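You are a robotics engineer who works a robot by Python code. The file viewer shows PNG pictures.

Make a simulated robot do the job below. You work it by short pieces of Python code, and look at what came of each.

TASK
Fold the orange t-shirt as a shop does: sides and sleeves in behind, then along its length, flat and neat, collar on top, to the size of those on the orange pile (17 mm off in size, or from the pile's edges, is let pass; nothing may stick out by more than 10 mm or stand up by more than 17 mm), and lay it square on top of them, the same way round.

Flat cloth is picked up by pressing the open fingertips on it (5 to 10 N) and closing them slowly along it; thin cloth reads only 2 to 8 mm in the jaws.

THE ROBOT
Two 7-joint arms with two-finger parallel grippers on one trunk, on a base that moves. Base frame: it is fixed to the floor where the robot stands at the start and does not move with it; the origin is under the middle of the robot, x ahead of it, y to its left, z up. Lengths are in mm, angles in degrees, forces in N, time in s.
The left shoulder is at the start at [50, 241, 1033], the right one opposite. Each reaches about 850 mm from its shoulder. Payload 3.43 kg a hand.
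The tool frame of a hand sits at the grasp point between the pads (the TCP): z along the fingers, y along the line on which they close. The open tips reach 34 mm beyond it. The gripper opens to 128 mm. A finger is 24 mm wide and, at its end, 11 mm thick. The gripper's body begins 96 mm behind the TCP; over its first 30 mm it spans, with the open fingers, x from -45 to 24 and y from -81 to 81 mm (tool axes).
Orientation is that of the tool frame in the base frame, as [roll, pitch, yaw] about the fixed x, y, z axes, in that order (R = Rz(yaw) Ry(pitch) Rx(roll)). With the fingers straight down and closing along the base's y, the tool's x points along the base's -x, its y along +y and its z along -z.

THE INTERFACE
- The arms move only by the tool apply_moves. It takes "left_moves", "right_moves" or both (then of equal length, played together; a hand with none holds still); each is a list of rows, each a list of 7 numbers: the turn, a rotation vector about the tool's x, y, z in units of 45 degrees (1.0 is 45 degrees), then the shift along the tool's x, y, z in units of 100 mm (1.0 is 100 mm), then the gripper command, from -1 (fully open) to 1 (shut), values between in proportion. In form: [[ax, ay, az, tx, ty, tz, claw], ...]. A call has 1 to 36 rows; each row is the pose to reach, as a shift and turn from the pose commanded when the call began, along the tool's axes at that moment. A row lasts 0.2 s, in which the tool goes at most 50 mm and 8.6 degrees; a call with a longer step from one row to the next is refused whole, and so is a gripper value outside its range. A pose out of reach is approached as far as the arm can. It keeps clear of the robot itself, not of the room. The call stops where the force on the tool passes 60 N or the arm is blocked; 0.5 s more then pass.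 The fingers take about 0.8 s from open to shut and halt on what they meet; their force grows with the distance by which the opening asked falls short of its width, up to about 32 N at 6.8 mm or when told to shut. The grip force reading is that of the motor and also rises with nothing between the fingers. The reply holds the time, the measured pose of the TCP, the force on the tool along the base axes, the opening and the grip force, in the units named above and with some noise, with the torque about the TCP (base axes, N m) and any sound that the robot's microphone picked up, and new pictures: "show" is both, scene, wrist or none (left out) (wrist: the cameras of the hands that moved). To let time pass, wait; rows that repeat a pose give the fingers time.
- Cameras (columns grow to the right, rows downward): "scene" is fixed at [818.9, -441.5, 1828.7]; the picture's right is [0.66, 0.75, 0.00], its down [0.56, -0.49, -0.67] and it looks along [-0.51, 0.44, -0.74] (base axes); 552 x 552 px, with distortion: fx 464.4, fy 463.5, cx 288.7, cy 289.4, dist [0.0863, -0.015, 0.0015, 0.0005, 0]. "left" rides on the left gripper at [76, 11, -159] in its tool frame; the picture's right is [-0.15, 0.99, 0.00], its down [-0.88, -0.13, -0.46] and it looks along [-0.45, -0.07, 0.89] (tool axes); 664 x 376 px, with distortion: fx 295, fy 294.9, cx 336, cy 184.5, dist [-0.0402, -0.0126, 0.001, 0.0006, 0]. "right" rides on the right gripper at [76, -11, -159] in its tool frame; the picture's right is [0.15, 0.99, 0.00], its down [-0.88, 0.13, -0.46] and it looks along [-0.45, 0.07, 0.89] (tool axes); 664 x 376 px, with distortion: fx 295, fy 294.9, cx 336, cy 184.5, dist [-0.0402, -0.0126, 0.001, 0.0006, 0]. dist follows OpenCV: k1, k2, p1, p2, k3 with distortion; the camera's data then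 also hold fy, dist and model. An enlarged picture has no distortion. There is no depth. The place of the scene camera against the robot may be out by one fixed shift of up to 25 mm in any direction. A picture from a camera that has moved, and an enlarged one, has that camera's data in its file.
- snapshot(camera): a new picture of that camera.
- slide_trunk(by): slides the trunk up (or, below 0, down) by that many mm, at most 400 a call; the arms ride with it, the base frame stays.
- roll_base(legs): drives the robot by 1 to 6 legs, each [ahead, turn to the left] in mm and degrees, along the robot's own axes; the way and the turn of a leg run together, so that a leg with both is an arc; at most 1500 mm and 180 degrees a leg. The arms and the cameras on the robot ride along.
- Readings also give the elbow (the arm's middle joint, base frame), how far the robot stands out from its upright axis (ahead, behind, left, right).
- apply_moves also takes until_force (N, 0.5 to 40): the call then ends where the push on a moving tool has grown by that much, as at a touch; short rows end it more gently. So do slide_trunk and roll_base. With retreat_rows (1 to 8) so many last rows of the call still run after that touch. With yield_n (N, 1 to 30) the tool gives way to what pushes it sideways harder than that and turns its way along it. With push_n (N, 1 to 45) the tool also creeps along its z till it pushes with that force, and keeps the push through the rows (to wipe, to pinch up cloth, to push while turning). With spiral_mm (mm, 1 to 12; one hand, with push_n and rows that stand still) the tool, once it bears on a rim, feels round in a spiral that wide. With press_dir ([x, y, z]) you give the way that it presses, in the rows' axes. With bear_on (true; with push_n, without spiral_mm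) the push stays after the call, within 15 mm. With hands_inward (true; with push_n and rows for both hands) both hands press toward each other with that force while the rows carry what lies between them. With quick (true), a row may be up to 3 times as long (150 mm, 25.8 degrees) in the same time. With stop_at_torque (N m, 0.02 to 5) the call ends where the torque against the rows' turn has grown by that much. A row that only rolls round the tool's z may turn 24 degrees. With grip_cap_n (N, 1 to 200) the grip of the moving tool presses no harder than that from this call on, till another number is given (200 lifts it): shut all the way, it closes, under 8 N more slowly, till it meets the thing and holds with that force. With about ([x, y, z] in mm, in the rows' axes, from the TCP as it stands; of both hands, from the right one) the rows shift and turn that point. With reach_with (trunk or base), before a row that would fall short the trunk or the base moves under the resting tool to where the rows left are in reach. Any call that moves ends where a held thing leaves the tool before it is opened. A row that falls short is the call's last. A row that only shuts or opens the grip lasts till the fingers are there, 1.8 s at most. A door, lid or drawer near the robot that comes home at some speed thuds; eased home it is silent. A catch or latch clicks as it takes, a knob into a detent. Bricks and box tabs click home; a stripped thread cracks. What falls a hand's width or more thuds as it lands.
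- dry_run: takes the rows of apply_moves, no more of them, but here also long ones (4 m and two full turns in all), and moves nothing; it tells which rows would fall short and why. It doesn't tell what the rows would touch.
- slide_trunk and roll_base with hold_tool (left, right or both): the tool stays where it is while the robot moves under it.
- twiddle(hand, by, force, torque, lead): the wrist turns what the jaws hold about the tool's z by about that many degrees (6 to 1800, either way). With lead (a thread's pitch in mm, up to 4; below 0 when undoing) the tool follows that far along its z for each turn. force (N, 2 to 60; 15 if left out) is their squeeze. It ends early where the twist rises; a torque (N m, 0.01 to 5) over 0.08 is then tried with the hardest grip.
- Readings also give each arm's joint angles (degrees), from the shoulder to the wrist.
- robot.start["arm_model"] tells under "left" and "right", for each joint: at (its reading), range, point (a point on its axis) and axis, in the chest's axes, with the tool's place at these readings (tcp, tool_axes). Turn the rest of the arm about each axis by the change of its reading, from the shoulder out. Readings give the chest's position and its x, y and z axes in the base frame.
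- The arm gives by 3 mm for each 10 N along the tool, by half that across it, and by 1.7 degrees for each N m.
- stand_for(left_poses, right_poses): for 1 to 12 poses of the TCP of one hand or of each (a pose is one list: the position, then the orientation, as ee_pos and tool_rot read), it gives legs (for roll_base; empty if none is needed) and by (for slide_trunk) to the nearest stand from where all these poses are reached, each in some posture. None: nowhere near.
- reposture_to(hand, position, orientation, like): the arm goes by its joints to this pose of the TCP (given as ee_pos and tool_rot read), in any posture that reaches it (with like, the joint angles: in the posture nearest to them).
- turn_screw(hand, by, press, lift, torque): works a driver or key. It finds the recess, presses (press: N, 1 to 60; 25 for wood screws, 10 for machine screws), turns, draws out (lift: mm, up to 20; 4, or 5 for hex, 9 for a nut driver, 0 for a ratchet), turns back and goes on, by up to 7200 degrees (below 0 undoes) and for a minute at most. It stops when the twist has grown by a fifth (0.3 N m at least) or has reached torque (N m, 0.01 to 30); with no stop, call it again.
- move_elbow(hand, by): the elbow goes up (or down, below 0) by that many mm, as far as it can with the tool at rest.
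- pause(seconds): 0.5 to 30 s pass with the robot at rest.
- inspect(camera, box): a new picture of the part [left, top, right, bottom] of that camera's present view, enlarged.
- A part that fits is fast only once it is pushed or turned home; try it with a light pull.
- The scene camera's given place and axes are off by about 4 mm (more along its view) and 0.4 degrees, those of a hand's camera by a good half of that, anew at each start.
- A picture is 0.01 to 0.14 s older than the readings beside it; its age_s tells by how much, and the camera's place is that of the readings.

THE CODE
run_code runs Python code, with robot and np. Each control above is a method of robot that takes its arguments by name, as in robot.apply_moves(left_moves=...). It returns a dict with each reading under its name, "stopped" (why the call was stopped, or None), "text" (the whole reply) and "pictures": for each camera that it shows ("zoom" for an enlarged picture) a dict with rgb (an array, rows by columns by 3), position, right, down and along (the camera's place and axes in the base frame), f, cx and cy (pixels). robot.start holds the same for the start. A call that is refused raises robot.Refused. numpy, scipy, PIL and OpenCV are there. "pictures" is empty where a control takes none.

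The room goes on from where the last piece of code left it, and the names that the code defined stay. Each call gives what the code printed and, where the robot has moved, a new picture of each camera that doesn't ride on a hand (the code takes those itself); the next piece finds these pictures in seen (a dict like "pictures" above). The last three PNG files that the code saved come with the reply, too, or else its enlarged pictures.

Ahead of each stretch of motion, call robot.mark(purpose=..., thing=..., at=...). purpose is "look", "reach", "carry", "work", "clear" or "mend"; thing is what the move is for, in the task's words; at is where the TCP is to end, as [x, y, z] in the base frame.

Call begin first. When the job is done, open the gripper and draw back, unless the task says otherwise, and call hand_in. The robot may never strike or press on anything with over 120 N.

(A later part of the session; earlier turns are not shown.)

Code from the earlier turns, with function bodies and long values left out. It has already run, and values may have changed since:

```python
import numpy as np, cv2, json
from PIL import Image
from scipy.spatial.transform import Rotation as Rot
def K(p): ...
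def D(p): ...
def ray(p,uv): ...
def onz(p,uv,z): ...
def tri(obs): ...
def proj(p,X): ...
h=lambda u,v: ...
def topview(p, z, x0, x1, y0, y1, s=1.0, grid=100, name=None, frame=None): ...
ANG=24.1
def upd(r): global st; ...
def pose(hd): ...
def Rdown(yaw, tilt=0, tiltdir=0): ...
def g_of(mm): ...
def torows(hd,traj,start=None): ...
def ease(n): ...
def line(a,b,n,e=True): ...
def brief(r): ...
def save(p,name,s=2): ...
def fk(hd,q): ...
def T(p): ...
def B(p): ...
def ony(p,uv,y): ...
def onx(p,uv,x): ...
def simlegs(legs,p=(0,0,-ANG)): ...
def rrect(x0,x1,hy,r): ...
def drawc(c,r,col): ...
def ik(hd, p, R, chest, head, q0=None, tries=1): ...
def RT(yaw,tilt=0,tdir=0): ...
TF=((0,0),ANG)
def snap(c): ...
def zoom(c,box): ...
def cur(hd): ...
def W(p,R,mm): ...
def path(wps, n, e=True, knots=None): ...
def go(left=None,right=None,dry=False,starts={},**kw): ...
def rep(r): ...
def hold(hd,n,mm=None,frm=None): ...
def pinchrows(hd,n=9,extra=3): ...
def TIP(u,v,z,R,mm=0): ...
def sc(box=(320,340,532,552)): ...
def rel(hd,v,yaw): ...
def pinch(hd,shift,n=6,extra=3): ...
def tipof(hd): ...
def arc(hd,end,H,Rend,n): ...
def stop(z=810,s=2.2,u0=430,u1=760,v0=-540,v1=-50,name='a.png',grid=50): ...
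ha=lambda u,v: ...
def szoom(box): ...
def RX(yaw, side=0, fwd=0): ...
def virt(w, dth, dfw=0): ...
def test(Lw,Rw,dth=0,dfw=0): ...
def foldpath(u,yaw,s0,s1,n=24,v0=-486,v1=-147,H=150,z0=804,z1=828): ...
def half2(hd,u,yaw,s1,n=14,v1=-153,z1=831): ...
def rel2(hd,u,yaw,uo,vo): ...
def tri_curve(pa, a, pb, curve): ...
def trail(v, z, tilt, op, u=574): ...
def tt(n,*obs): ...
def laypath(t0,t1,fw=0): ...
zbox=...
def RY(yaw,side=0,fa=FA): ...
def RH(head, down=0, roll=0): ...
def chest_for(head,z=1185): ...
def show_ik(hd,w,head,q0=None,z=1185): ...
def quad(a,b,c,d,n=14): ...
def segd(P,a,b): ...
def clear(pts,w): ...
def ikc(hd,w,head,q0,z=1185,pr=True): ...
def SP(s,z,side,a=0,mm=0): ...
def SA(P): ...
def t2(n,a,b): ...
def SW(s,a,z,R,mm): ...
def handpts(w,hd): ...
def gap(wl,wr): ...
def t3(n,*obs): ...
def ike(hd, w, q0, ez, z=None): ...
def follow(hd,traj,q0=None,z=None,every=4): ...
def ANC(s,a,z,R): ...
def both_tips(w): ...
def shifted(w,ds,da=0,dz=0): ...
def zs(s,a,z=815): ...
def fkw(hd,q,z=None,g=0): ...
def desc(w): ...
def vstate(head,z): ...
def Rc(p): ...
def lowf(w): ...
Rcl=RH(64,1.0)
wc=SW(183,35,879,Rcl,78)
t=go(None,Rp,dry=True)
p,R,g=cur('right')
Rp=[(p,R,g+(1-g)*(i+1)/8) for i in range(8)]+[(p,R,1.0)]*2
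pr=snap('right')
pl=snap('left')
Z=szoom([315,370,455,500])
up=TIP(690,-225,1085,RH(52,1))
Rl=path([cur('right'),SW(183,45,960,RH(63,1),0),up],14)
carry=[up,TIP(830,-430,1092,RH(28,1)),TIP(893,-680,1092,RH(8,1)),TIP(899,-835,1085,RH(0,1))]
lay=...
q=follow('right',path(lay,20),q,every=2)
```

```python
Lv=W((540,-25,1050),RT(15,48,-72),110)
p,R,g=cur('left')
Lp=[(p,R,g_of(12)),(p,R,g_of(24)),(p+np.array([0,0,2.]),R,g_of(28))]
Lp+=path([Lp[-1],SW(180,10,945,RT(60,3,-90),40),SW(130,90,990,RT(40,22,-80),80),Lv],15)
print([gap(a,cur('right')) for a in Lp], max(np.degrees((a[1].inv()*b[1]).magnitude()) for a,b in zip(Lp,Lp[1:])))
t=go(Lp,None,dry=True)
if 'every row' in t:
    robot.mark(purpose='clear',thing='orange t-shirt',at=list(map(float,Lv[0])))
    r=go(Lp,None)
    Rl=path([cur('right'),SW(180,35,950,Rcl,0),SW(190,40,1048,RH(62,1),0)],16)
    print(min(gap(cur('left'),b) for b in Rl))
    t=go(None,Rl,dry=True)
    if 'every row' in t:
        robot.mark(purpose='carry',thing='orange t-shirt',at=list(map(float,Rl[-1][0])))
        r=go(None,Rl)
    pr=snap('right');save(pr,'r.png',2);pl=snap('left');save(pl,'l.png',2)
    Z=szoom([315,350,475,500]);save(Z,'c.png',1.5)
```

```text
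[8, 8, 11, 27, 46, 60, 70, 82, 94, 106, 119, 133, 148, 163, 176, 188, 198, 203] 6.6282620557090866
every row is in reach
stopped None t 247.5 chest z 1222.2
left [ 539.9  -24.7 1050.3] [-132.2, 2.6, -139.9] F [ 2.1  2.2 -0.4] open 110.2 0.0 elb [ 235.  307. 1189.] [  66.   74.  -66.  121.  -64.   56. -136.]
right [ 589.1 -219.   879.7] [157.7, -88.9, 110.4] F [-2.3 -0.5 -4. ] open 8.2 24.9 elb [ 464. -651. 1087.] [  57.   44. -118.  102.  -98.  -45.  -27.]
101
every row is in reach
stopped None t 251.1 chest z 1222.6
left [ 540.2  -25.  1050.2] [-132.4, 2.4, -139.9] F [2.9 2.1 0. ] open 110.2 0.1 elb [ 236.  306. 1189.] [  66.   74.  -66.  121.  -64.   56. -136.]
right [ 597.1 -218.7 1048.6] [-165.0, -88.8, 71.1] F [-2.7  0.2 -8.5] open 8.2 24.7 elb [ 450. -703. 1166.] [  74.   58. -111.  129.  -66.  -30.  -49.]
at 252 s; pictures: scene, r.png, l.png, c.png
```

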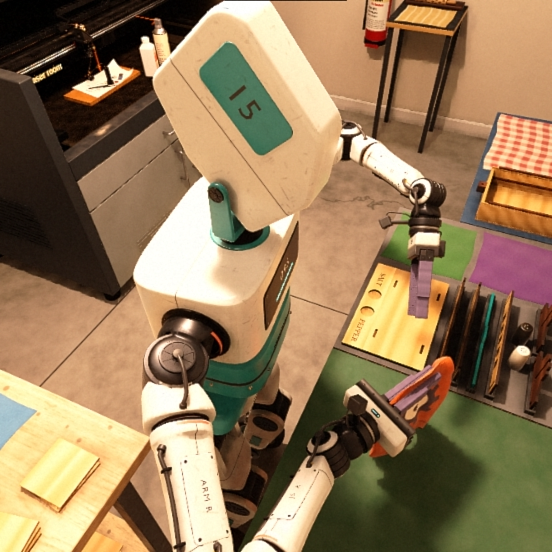

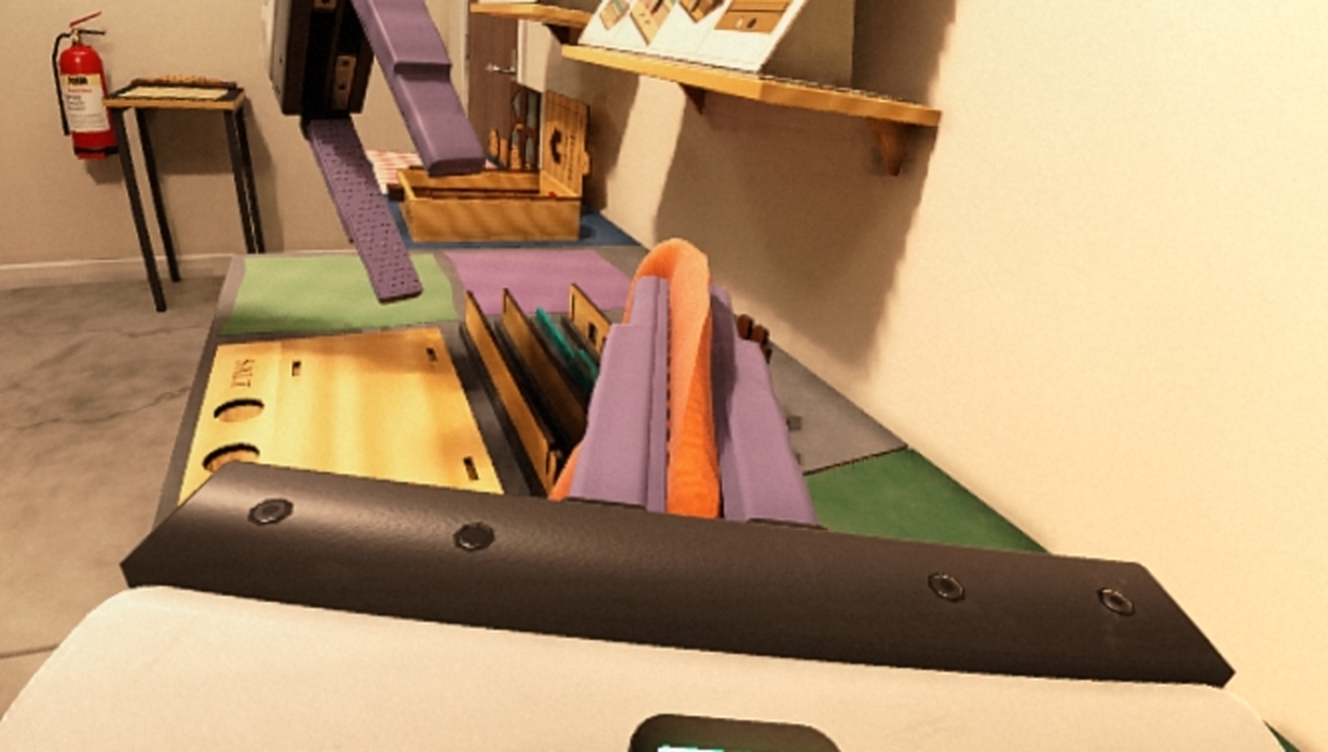

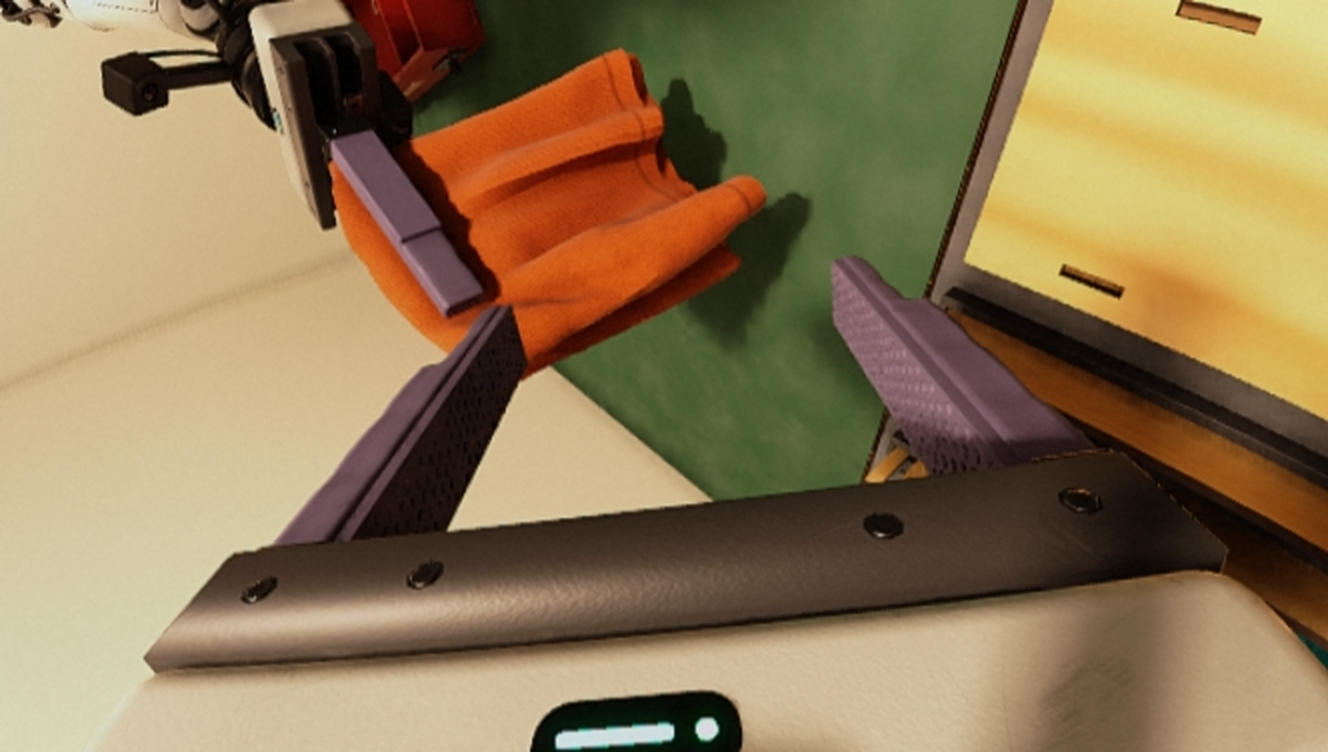

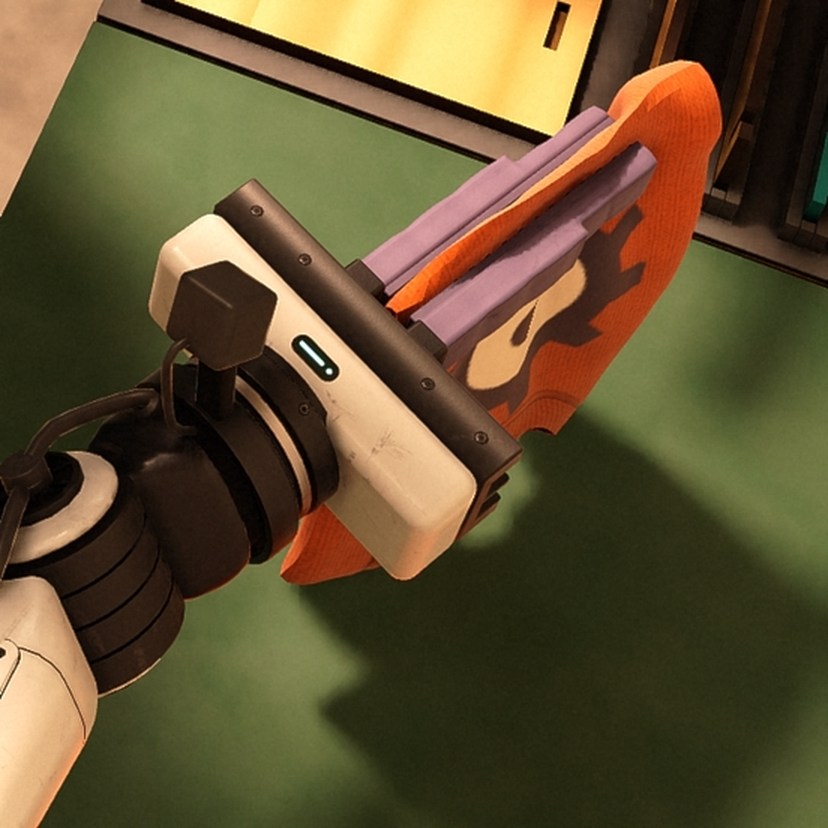

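```python
z1=zoom('left',[150,10,400,200]);save(z1,'a.png',1.8)
def planeview(p,w,y=0,x0=-240,x1=50,z0=-140,z1_=130,s=3,name='b.png'):
    # view of the tool's x-z plane (offset y); picture: right=+z tool, up=+x tool
    xs=np.arange(x1,x0,-1/s);zs_=np.arange(z0,z1_,1/s)
    X,Zz=np.meshgrid(xs,zs_,indexing='ij')
    P=w[0]+np.stack([X,np.full_like(X,y),Zz],-1)@w[1].as_matrix().T
    u,v=proj(p,P);im=np.ascontiguousarray(cv2.remap(p['rgb'],u.astype(np.float32),v.astype(np.float32),cv2.INTER_CUBIC));ov=im.copy()
    for gx in range(-240,60,20):
        r_=int((x1-gx)*s);cv2.line(ov,(0,r_),(im.shape[1],r_),(255,255,255),1)
    for gz in range(-140,140,20):
        c_=int((gz-z0)*s);cv2.line(ov,(c_,0),(c_,im.shape[0]),(255,255,255),1)
    im=cv2.addWeighted(ov,.3,im,.7,0)
    for gx in range(-240,60,20):cv2.putText(im,str(gx),(2,int((x1-gx)*s)-2),0,.4,(0,255,255),1)
    for gz in range(-140,140,20):cv2.putText(im,str(gz),(int((gz-z0)*s)+2,12),0,.4,(0,255,255),1)
    Image.fromarray(im).save(name)
planeview(z1,cur('right'),-10)
Z2=szoom([360,345,470,470]);planeview(Z2,cur('right'),8,name='c.png')
print(T(cur('right')[1].apply([0,1,0])))
```

```text
[ 0.9 -0.5 -0. ]
at 253 s; pictures: a.png, b.png, c.png
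```

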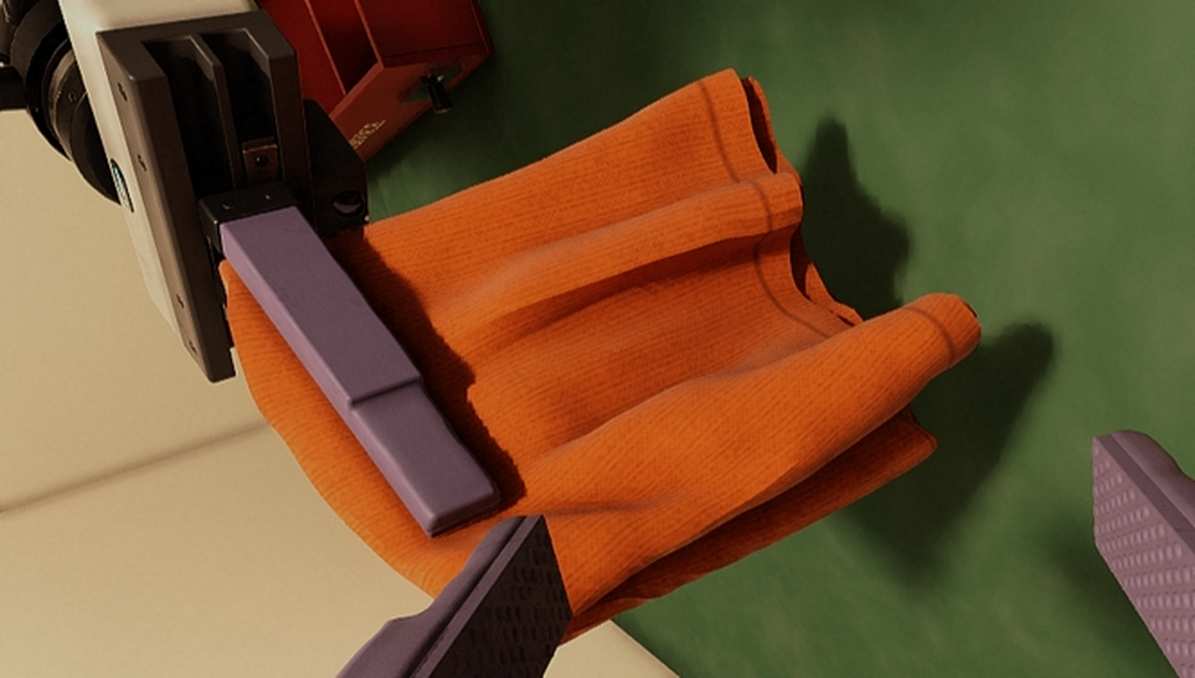

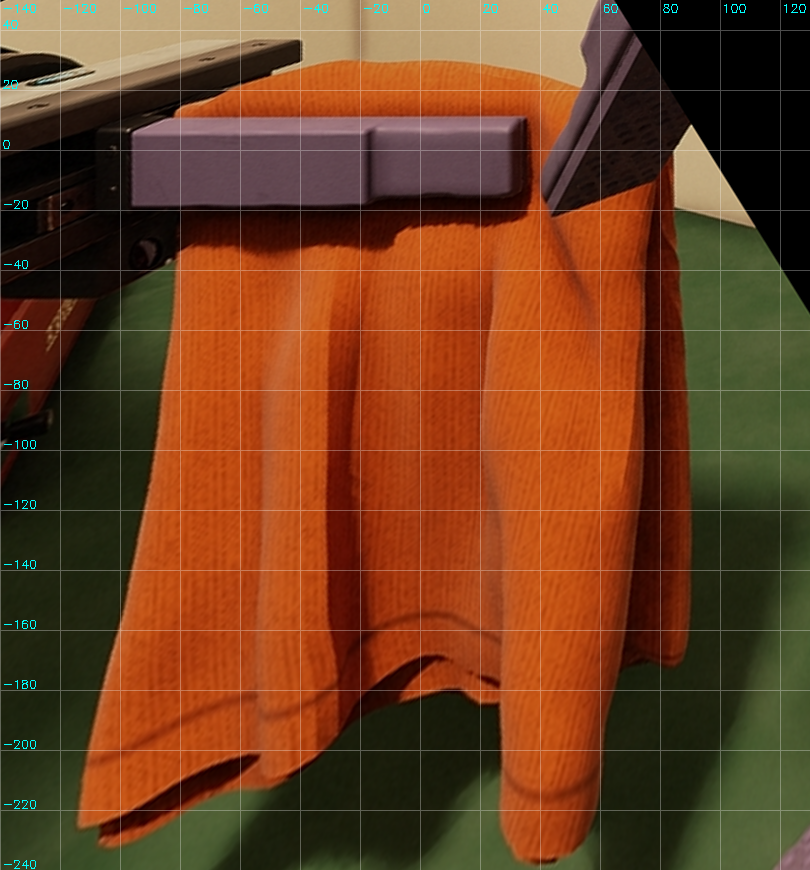

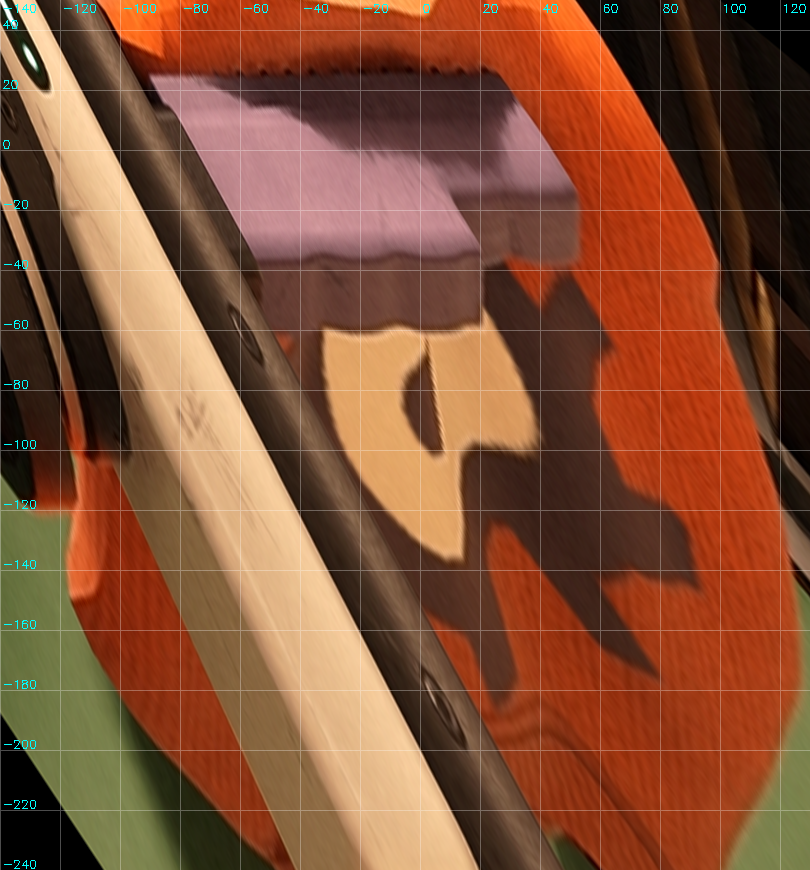

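```python
def toolxy(P,w): return np.round(w[1].inv().apply(P-w[0]),0)
w=cur('right')
pts_={'near corner':(735,70),'near flap':(762,80),'a':(757,130),'b':(772,172),'ridge':(800,180),'ridge2':(803,222),'valley':(792,255),'valley2':(805,300),'c':(850,325),'tube in':(930,294),'tube top':(975,310),'tube out':(965,355),'shoulder far':(935,445),'tip far':(845,308)}
for n,a in pts_.items():
    print(n,[toolxy(onz(z1,np.array(a)/1.8,1048.6-d),w) for d in (165,178)])
z3=zoom('left',[290,15,395,145]);save(z3,'a.png',1.6)
```

```text
near corner [array([-167.,  -61.,  -59.]), array([-180.,  -50.,  -71.])]
near flap [array([-166.,  -67.,  -46.]), array([-179.,  -56.,  -57.])]
a [array([-166.,  -50.,  -41.]), array([-179.,  -39.,  -51.])]
b [array([-166.,  -43.,  -27.]), array([-179.,  -30.,  -37.])]
ridge [array([-166.,  -50.,  -14.]), array([-179.,  -39.,  -23.])]
ridge2 [array([-165.,  -38.,   -6.]), array([-178.,  -26.,  -15.])]
valley [array([-165.,  -23.,   -4.]), array([-178.,  -10.,  -13.])]
valley2 [array([-165.,  -13.,    9.]), array([-178.,    1.,    1.])]
c [array([-164.,  -23.,   33.]), array([-178.,  -10.,   25.])]
tube in [array([-164.,  -61.,   55.]), array([-177.,  -50.,   49.])]
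tube top [array([-164.,  -71.,   72.]), array([-177.,  -61.,   67.])]
tube out [array([-164.,  -56.,   78.]), array([-177.,  -44.,   73.])]
shoulder far [array([-163.,  -16.,   89.]), array([-176.,   -3.,   84.])]
tip far [array([-165.,  -26.,   27.]), array([-178.,  -13.,   20.])]
at 253 s; pictures: a.png
```

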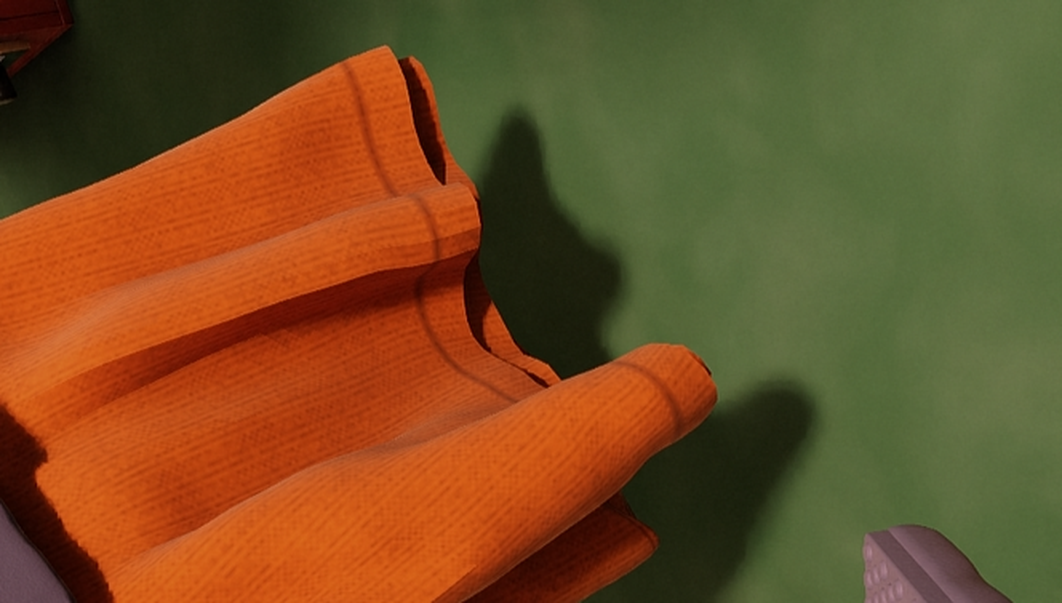

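```python
def onu(p,uv,u):
    o,d=ray(p,uv);o=T(o);d=Rot.from_euler('z',-ANG,degrees=True).apply(d);return o+d*(u-o[0])/d[0]
sh_=onu(pr,h(940,120),1017);print('shelf at wall',sh_.round())
print('shelf front',T(onz(pr,h(765,95),sh_[2])),T(onz(pr,h(565,52),sh_[2])))
def EP(v,z,roll,pitch=1,u=902,hd_=0,mm=0):
    # tips on u; (v,z) is the lower edge of the clamp at the tips
    R=RH(hd_,pitch,roll);return (B([u,v,z])-R.apply([-12,0,34]),R,g_of(mm))
print(T(RH(0,0,50).apply([1,0,0])))
carry=[cur('right'),TIP(735,-270,1085,RH(48,1,8)),TIP(850,-470,1092,RH(24,1,25)),TIP(898,-700,1088,RH(6,1,42)),EP(-858,1065,50)]
Rp=path(carry,34)
q=follow('right',Rp,every=3)
lay=[carry[-1],EP(-862,995,50),EP(-800,978,50),EP(-750,955,50),EP(-700,932,50),EP(-650,924,50,2),EP(-621,868,50,10)]
print('lay');q=follow('right',path(lay,27),q,every=2)
print(max(np.linalg.norm(a[0]-b[0]) for a,b in zip(Rp,Rp[1:])))
for Lv2 in (W((720,-270,1250),RT(15,42,-72),120),W((700,-280,1180),RT(15,45,-72),120)):
    Lp=[cur('left')]*8+line(cur('left'),Lv2,26)
    print(min(gap(a,b) for a,b in zip(Lp,Rp)));go(Lp,Rp,dry=True);follow('left',Lp,every=40)
```

```text
shelf at wall [1017.   52. 1112.]
shelf front [ 797.5   33.6 1112.4] [ 825.4  572.1 1112.4]
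[0.  0.8 0.6]
   2 [  77.   60. -110.  127.  -63.  -29.  -50.] 0.0 elb [ 444. -710. 1178.] {'lid': 88, 'box': 197, 'wood': 308, 'table': 217}
   5 [  81.   63. -109.  124.  -60.  -27.  -51.] 0.0 elb [ 437. -718. 1191.] {'lid': 95, 'box': 200, 'wood': 308, 'table': 229}
   8 [  84.   64. -109.  120.  -57.  -27.  -54.] 0.0 elb [ 430. -724. 1199.] {'lid': 100, 'box': 196, 'wood': 308, 'table': 232}
   11 [  86.   67. -110.  116.  -54.  -27.  -59.] 0.0 elb [ 417. -734. 1207.] {'lid': 104, 'box': 189, 'wood': 308, 'table': 230}
   14 [  88.   72. -111.  112.  -54.  -27.  -62.] 0.0 elb [ 398. -746. 1211.] {'lid': 106, 'box': 180, 'wood': 308, 'table': 225}
   17 [  88.   75. -111.  106.  -55.  -27.  -65.] 0.0 elb [ 383. -754. 1212.] {'lid': 107, 'box': 176, 'wood': 308, 'table': 219}
   20 [  89.   78. -111.   99.  -59.  -25.  -64.] 0.0 elb [ 368. -760. 1213.] {'lid': 102, 'box': 176, 'wood': 308, 'table': 214}
   23 [  88.   80. -111.   92.  -66.  -23.  -60.] 0.0 elb [ 359. -764. 1213.] {'lid': 97, 'box': 173, 'wood': 308, 'table': 208}
   26 [  88.   80. -112.   82.  -77.  -23.  -52.] 0.0 elb [ 356. -765. 1212.] {'lid': 92, 'box': 169, 'wood': 308, 'table': 202}
   29 [  88.   79. -114.   71.  -93.  -25.  -36.] 0.0 elb [ 361. -763. 1211.] {'lid': 87, 'box': 163, 'wood': 308, 'table': 195}
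   32 [  87.   77. -118.   60. -103.  -29.  -24.] 0.0 elb [ 373. -758. 1209.] {'lid': 83, 'box': 156, 'wood': 308, 'table': 187}
   33 [  86.   76. -119.   56. -105.  -30.  -21.] 0.0 elb [ 377. -756. 1207.] {'lid': 82, 'box': 154, 'wood': 308, 'table': 185}
lay
   1 [  82.   73. -119.   52. -102.  -34.  -21.] 0.0 elb [ 388. -750. 1198.] {'lid': 73, 'box': 131, 'wood': 308, 'table': 161}
   3 [  77.   70. -119.   48.  -99.  -38.  -20.] 0.0 elb [ 400. -742. 1185.] {'lid': 64, 'box': 105, 'wood': 308, 'table': 136}
   5 [  72.   67. -119.   44.  -97.  -41.  -19.] 0.0 elb [ 410. -734. 1172.] {'lid': 58, 'box': 85, 'wood': 308, 'table': 116}
   7 [  72.   68. -118.   49.  -93.  -40.  -26.] 0.0 elb [ 406. -736. 1172.] {'lid': 56, 'box': 76, 'wood': 308, 'table': 106}
   9 [  72.   69. -115.   59.  -84.  -39.  -40.] 0.0 elb [ 400. -740. 1175.] {'lid': 56, 'box': 68, 'wood': 308, 'table': 98}
   11 [  70.   68. -114.   64.  -77.  -40.  -49.] 0.0 elb [ 403. -738. 1170.] {'lid': 55, 'box': 53, 'wood': 308, 'table': 84}
   13 [  68.   66. -113.   67.  -71.  -42.  -57.] 0.0 elb [ 410. -732. 1163.] {'lid': 55, 'box': 37, 'wood': 308, 'table': 68}
   15 [  66.   64. -113.   70.  -65.  -45.  -63.] 0.0 elb [ 418. -724. 1154.] {'lid': 54, 'box': 22, 'wood': 308, 'table': 53}
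   17 [  66.   62. -112.   74.  -59.  -47.  -71.] 0.0 elb [ 424. -719. 1152.] {'lid': 54, 'box': 23, 'wood': 308, 'table': 49}
   19 [  67.   61. -112.   76.  -55.  -47.  -76.] 0.0 elb [ 430. -715. 1150.] {'lid': 55, 'box': 25, 'wood': 308, 'table': 45}
   21 [  67.   60. -112.   77.  -52.  -46.  -79.] 0.0 elb [ 434. -710. 1148.] {'lid': 56, 'box': 26, 'wood': 308, 'table': 38}
   23 [  66.   58. -112.   76.  -49.  -45.  -80.] 0.0 elb [ 439. -705. 1144.] {'lid': 55, 'box': 24, 'wood': 308, 'table': 26}
   25 [  66.   57. -113.   75.  -48.  -44.  -80.] 0.0 elb [ 443. -700. 1139.] {'lid': 54, 'box': 18, 'wood': 308, 'table': 14}
   26 [  65.   56. -113.   74.  -48.  -43.  -80.] 0.0 elb [ 445. -698. 1137.] {'lid': 53, 'box': 15, 'wood': 308, 'table': 9}
25.9867508360529
110
every row is in reach
   33 [ 102.    8.  -69.   62.  -73.   77. -115.] 0.0 elb [ 476.   68. 1296.] 
110
every row is in reach
   33 [  93.   15.  -71.   78.  -79.   66. -109.] 0.0 elb [ 474.  102. 1247.]
at 253 s; pictures: scene
```

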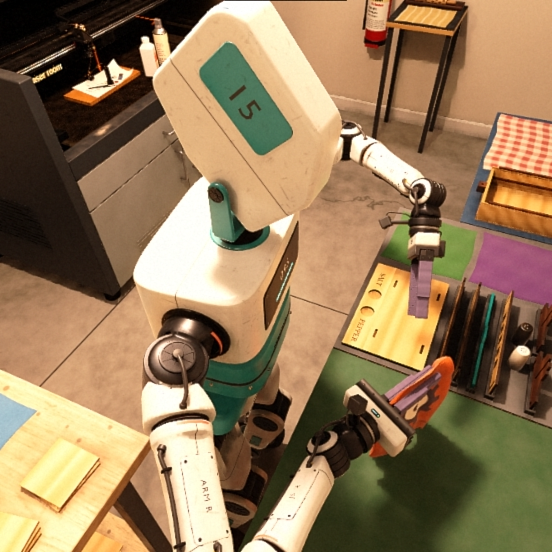

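```python
Lv2=W((720,-270,1250),RT(15,42,-72),120)
Lp=[cur('left')]*8+line(cur('left'),Lv2,26)
robot.mark(purpose='carry',thing='orange t-shirt',at=list(map(float,EP(-621,868,50,10)[0])))
r=go(Lp,Rp)
pr=snap('right');save(pr,'r.png',2);pl=snap('left');save(pl,'l.png',2)
z1=zbox('left',pl,(740,-900,800),(990,-570,1110));save(z1,'a.png',1.8)
```

```text
stopped None t 259.8 chest z 1223.6
left [ 718.  -270.3 1250.7] [-137.8, 1.9, -140.3] F [3.3 2.5 0.3] open 119.2 0.0 elb [ 476.   69. 1295.] [ 102.    8.  -68.   62.  -74.   77. -115.]
right [ 866.5 -848.9 1071. ] [91.4, -40.1, 112.9] F [-0.3 -2.5 -3.9] open 7.9 24.6 elb [ 376. -757. 1206.] [  85.   76. -116.   57. -104.  -30.  -22.]
at 261 s; pictures: scene, r.png, l.png, a.png
```

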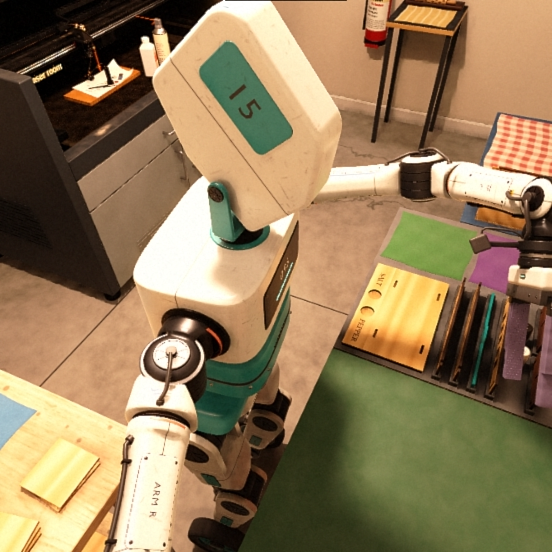

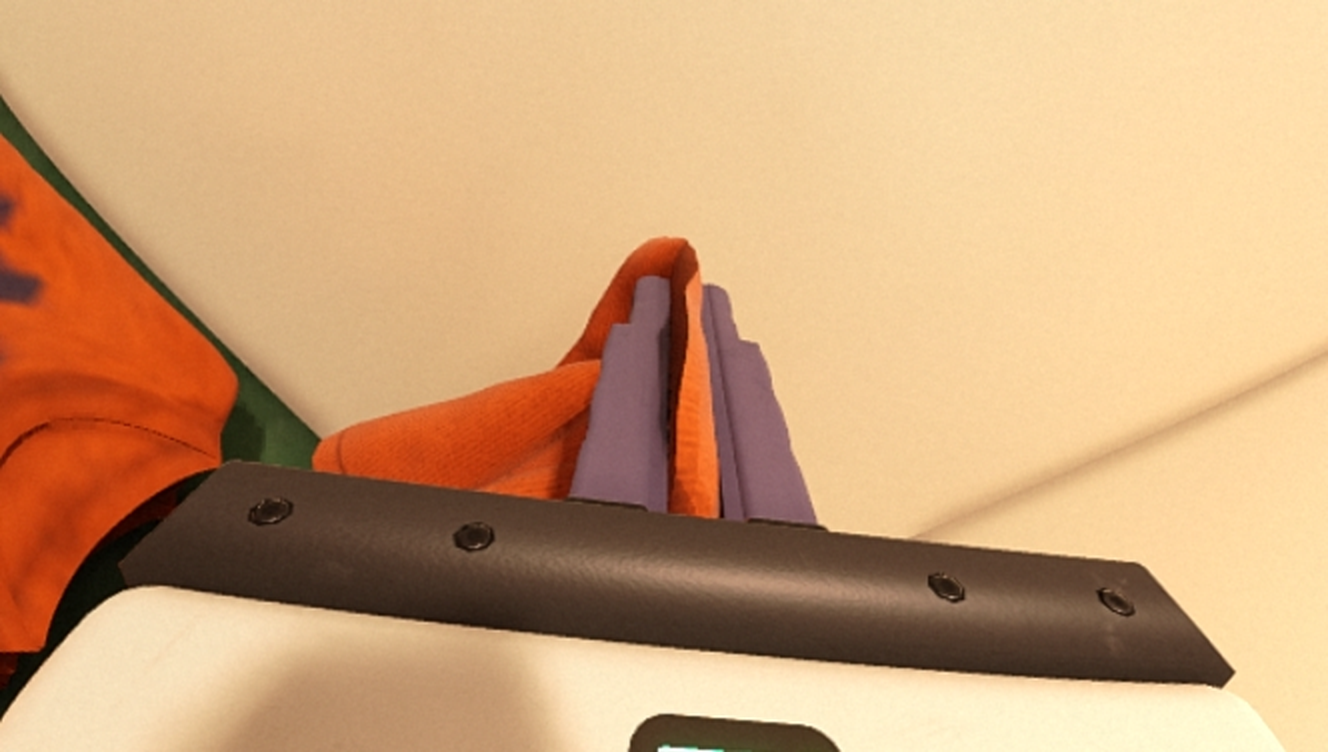

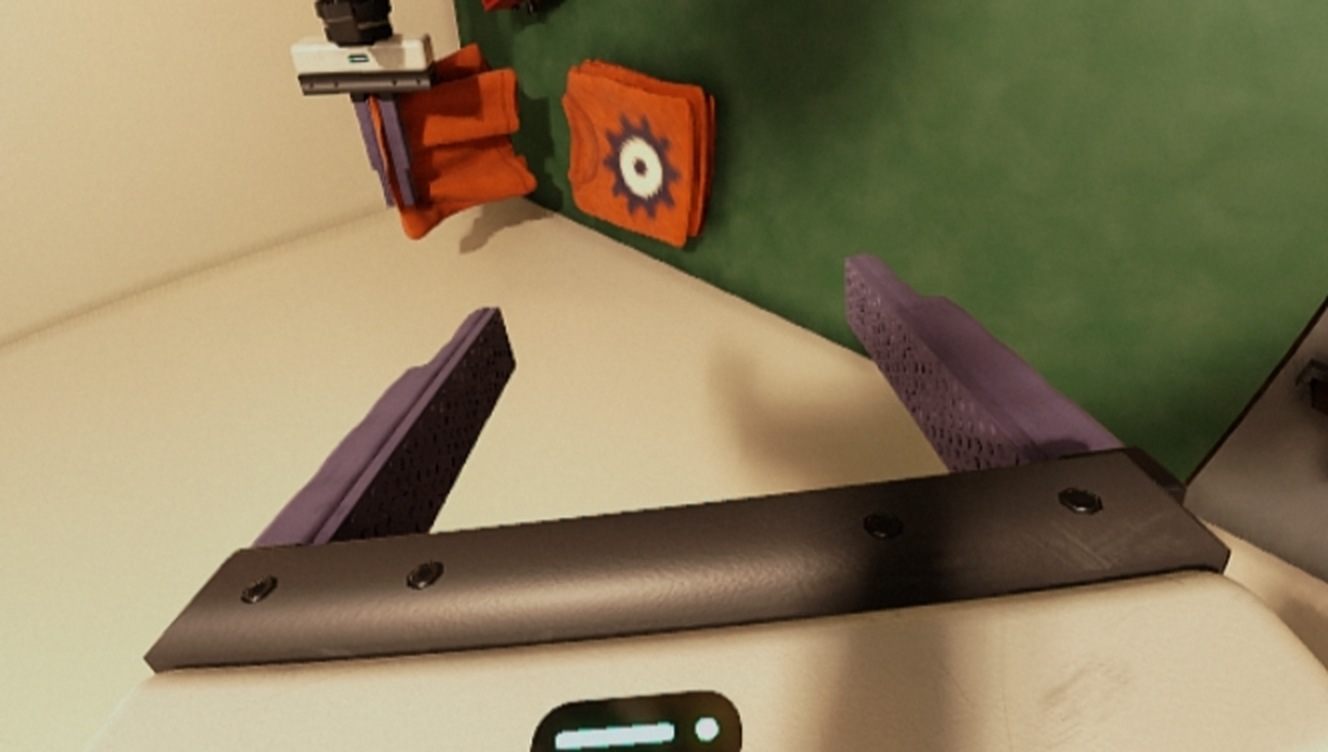

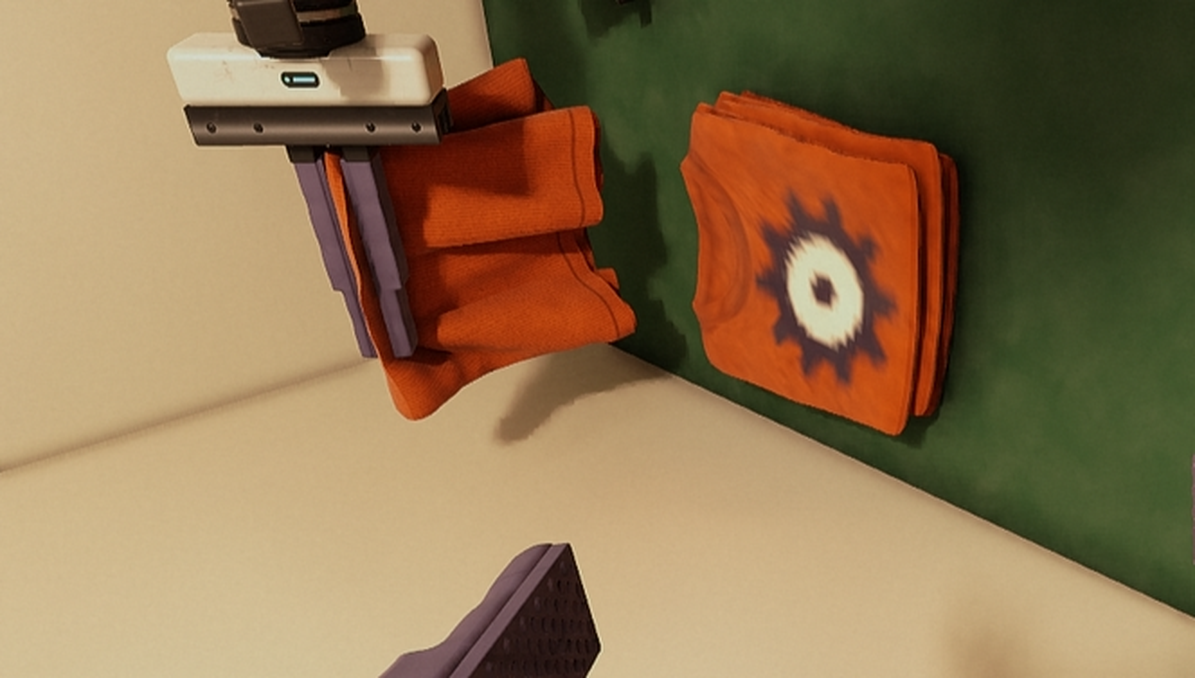

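```python
z3=zoom('left',[185,12,285,125]);im=Image.fromarray(z3['rgb']).rotate(-90,expand=True);im.resize((int(im.width*1.6),int(im.height*1.6)),Image.LANCZOS).save('a.png')
z4=zoom('left',[270,20,370,132])
topview(z4,853,740,1000,-850,-550,3,grid=20,frame=TF,name='b.png')
z2=zoom('right',[0,100,330,340]);save(z2,'c.png',1.6)
t3('pile far tip',(z1,(696,309),1.8),(pr,(220,462),2))
t3('pile far shoulder',(z1,(710,362),1.8),(pr,(237,380),2))
t3('hem far',(z1,(634,330),1.8),(pr,(316,452),2))
for n,a in (('near corner',(592,107)),('step',(602,218)),('valley',(586,235)),('far',(634,325)),('shoulder near',(526,60))):
    print(n,[T(onz(z1,np.array(a)/1.8,z)) for z in (895,910)])
```

```text
pile far tip [ 921.3 -808.1  844.4] s,a,z [ 767.7 -342.7  844.4] [1.2 1.2]
pile far shoulder [ 953.4 -783.7  854.7] s,a,z [ 783.3 -305.5  854.7] [1.3 1.3]
hem far [ 930.3 -830.3  885.5] s,a,z [ 786.6 -357.4  885.5] [1.9 1.9]
near corner [array([ 777.3, -837.8,  895. ]), array([ 771.8, -816.6,  910. ])]
step [array([ 850.1, -842.3,  895. ]), array([ 842.3, -820.9,  910. ])]
valley [array([ 867.2, -864.9,  895. ]), array([ 858.9, -842.7,  910. ])]
far [array([ 922. , -818.8,  895. ]), array([ 911.9, -798.1,  910. ])]
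shoulder near [array([ 759.2, -908.1,  895. ]), array([ 754.3, -884.6,  910. ])]
at 262 s; pictures: a.png, b.png, c.png
```

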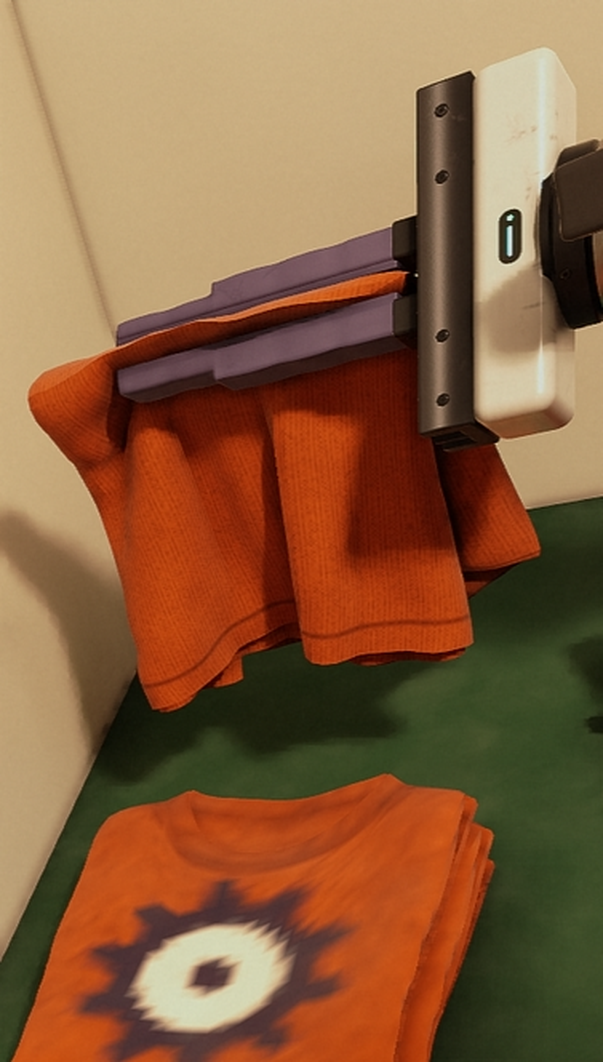

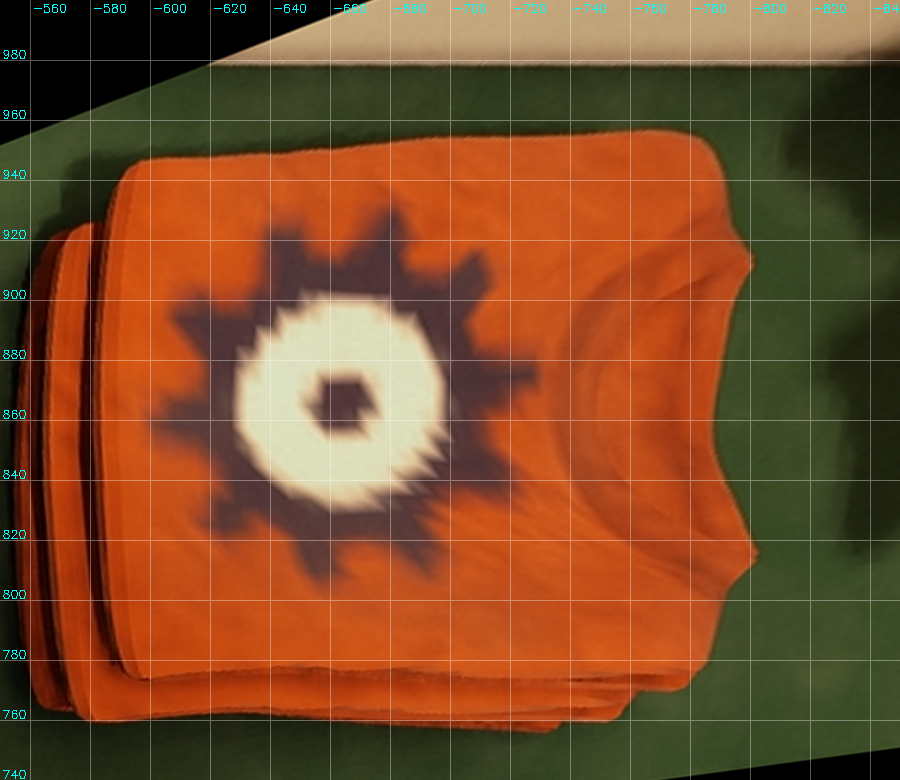

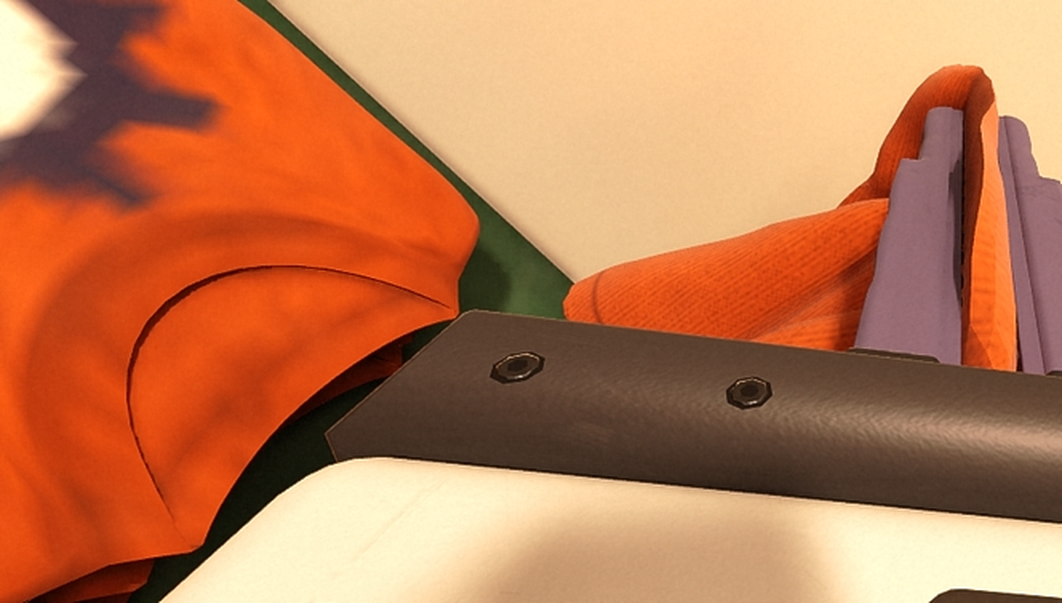

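```python
U0=906
lay=[cur('right'),EP(-858,1008,50,1,U0),EP(-835,994,50,1,U0),EP(-795,976,50,1,U0),EP(-750,953,50,1,U0)]
Rp=path(lay,17)
follow('right',Rp,every=4)
t=go(None,Rp,dry=True)
if 'every row' in t:
    robot.mark(purpose='carry',thing='orange t-shirt',at=list(map(float,EP(-621,868,50,10)[0])))
    r=go(None,Rp)
    pr=snap('right');save(pr,'r.png',2)
    z3=zoom('left',[225,12,365,135]);im=Image.fromarray(z3['rgb']).rotate(-90,expand=True);im.resize((int(im.width*1.6),int(im.height*1.6)),Image.LANCZOS).save('a.png')
```

```text
3 [  77.   71. -117.   49. -100.  -36.  -21.] 0.0 elb [ 397. -744. 1189.] {'lid': 68, 'box': 115, 'wood': 309, 'table': 146}
   7 [  72.   69. -115.   51.  -93.  -38.  -28.] 0.0 elb [ 404. -739. 1176.] {'lid': 59, 'box': 84, 'wood': 309, 'table': 114}
   11 [  70.   68. -113.   59.  -82.  -39.  -43.] 0.0 elb [ 403. -738. 1171.] {'lid': 56, 'box': 62, 'wood': 309, 'table': 93}
   15 [  68.   67. -111.   64.  -75.  -40.  -52.] 0.0 elb [ 408. -733. 1164.] {'lid': 55, 'box': 45, 'wood': 309, 'table': 75}
   16 [  67.   66. -111.   64.  -74.  -41.  -53.] 0.0 elb [ 409. -732. 1162.] {'lid': 55, 'box': 42, 'wood': 309, 'table': 73}
every row is in reach
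stopped None t 265.6 chest z 1222.4
left [ 717.9 -270.1 1250.8] [-137.8, 2.0, -140.2] F [ 3.1  1.6 -0.8] open 119.2 0.1 elb [ 475.   69. 1294.] [ 102.    8.  -68.   62.  -74.   77. -115.]
right [ 871.5 -741.4  962.2] [91.2, -39.9, 113.5] F [ 0.3 -2.2 -2.7] open 7.9 24.8 elb [ 408. -733. 1163.] [  68.   67. -112.   65.  -74.  -41.  -53.]
at 266 s; pictures: scene, r.png, a.png
```

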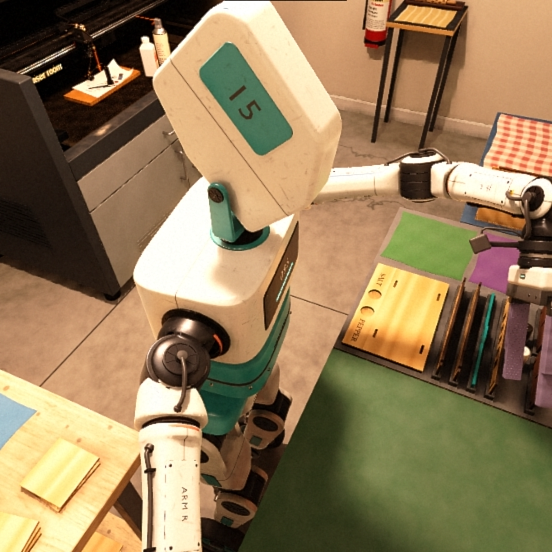

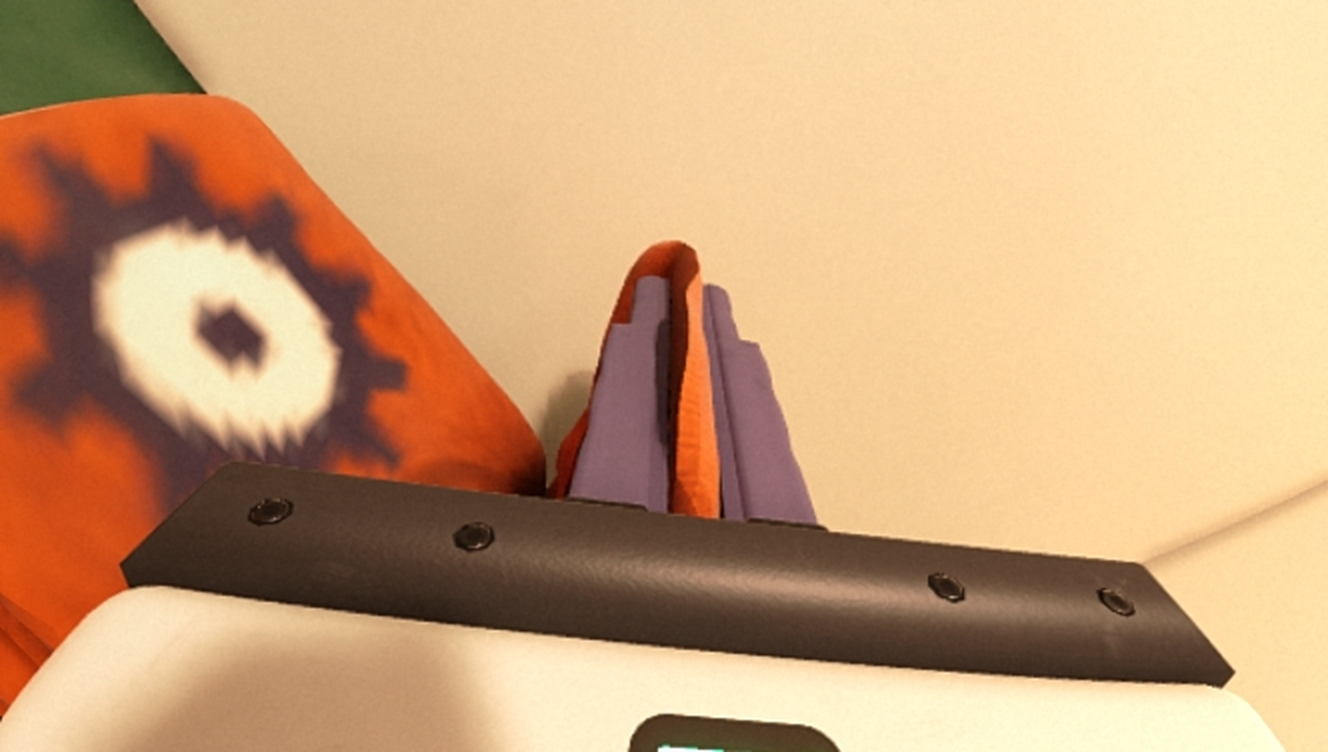

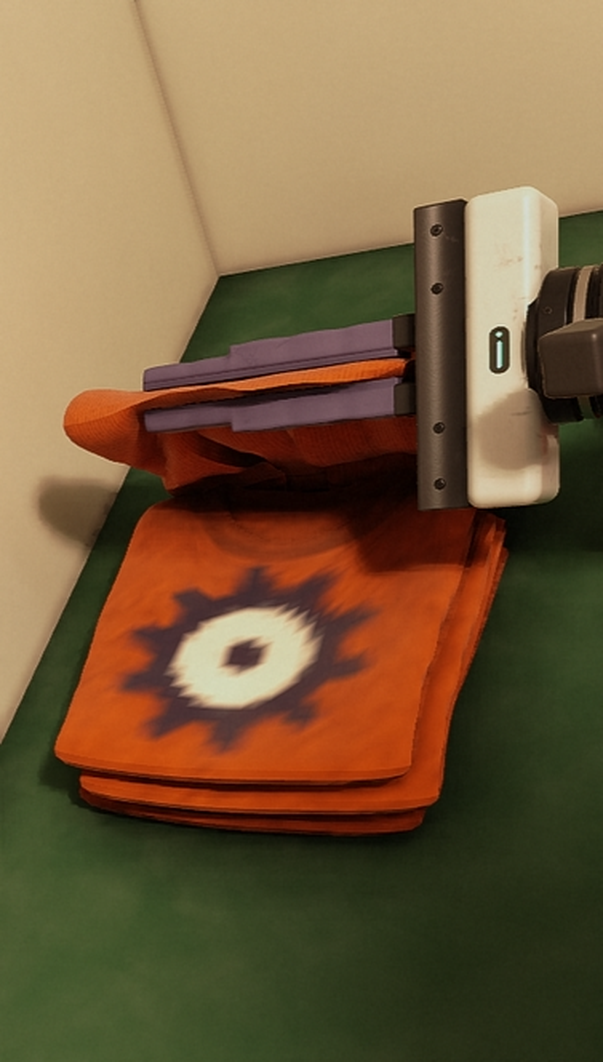

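```python
Rp=path([cur('right'),EP(-705,934,50,1,U0),EP(-660,924,50,2,U0)],11)
follow('right',Rp,every=4)
t=go(None,Rp,dry=True)
def lview(box,name='a.png'):
    z=zoom('left',box);im=Image.fromarray(z['rgb']).rotate(-90,expand=True);k=1000/max(im.size);im.resize((int(im.width*k),int(im.height*k)),Image.LANCZOS).save(name);return z
if 'every row' in t:
    r=go(None,Rp)
    pr=snap('right');save(pr,'r.png',2)
    z3=lview([250,15,365,135])
    topview(z3,866,730,1000,-870,-560,3,grid=20,frame=TF,name='b.png')
```

```text
3 [  66.   65. -111.   67.  -69.  -43.  -60.] 0.0 elb [ 415. -727. 1155.] {'lid': 54, 'box': 28, 'wood': 308, 'table': 59}
   7 [  65.   62. -111.   71.  -62.  -45.  -68.] 0.0 elb [ 423. -719. 1149.] {'lid': 52, 'box': 22, 'wood': 308, 'table': 48}
   10 [  65.   61. -110.   74.  -58.  -46.  -73.] 0.0 elb [ 428. -716. 1147.] {'lid': 52, 'box': 23, 'wood': 308, 'table': 46}
every row is in reach
stopped None t 268.3 chest z 1222.4
left [ 717.9 -270.  1250.8] [-137.8, 2.0, -140.2] F [ 3.6  1.5 -0.3] open 119.2 0.1 elb [ 475.   69. 1294.] [ 102.    8.  -68.   62.  -74.   77. -115.]
right [ 873.  -650.4  932.7] [92.2, -40.1, 112.4] F [ 0.2 -4.2 -4.9] open 7.9 24.1 elb [ 429. -714. 1147.] [  65.   61. -110.   74.  -58.  -47.  -73.]
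at 269 s; pictures: scene, r.png, a.png, b.png
```

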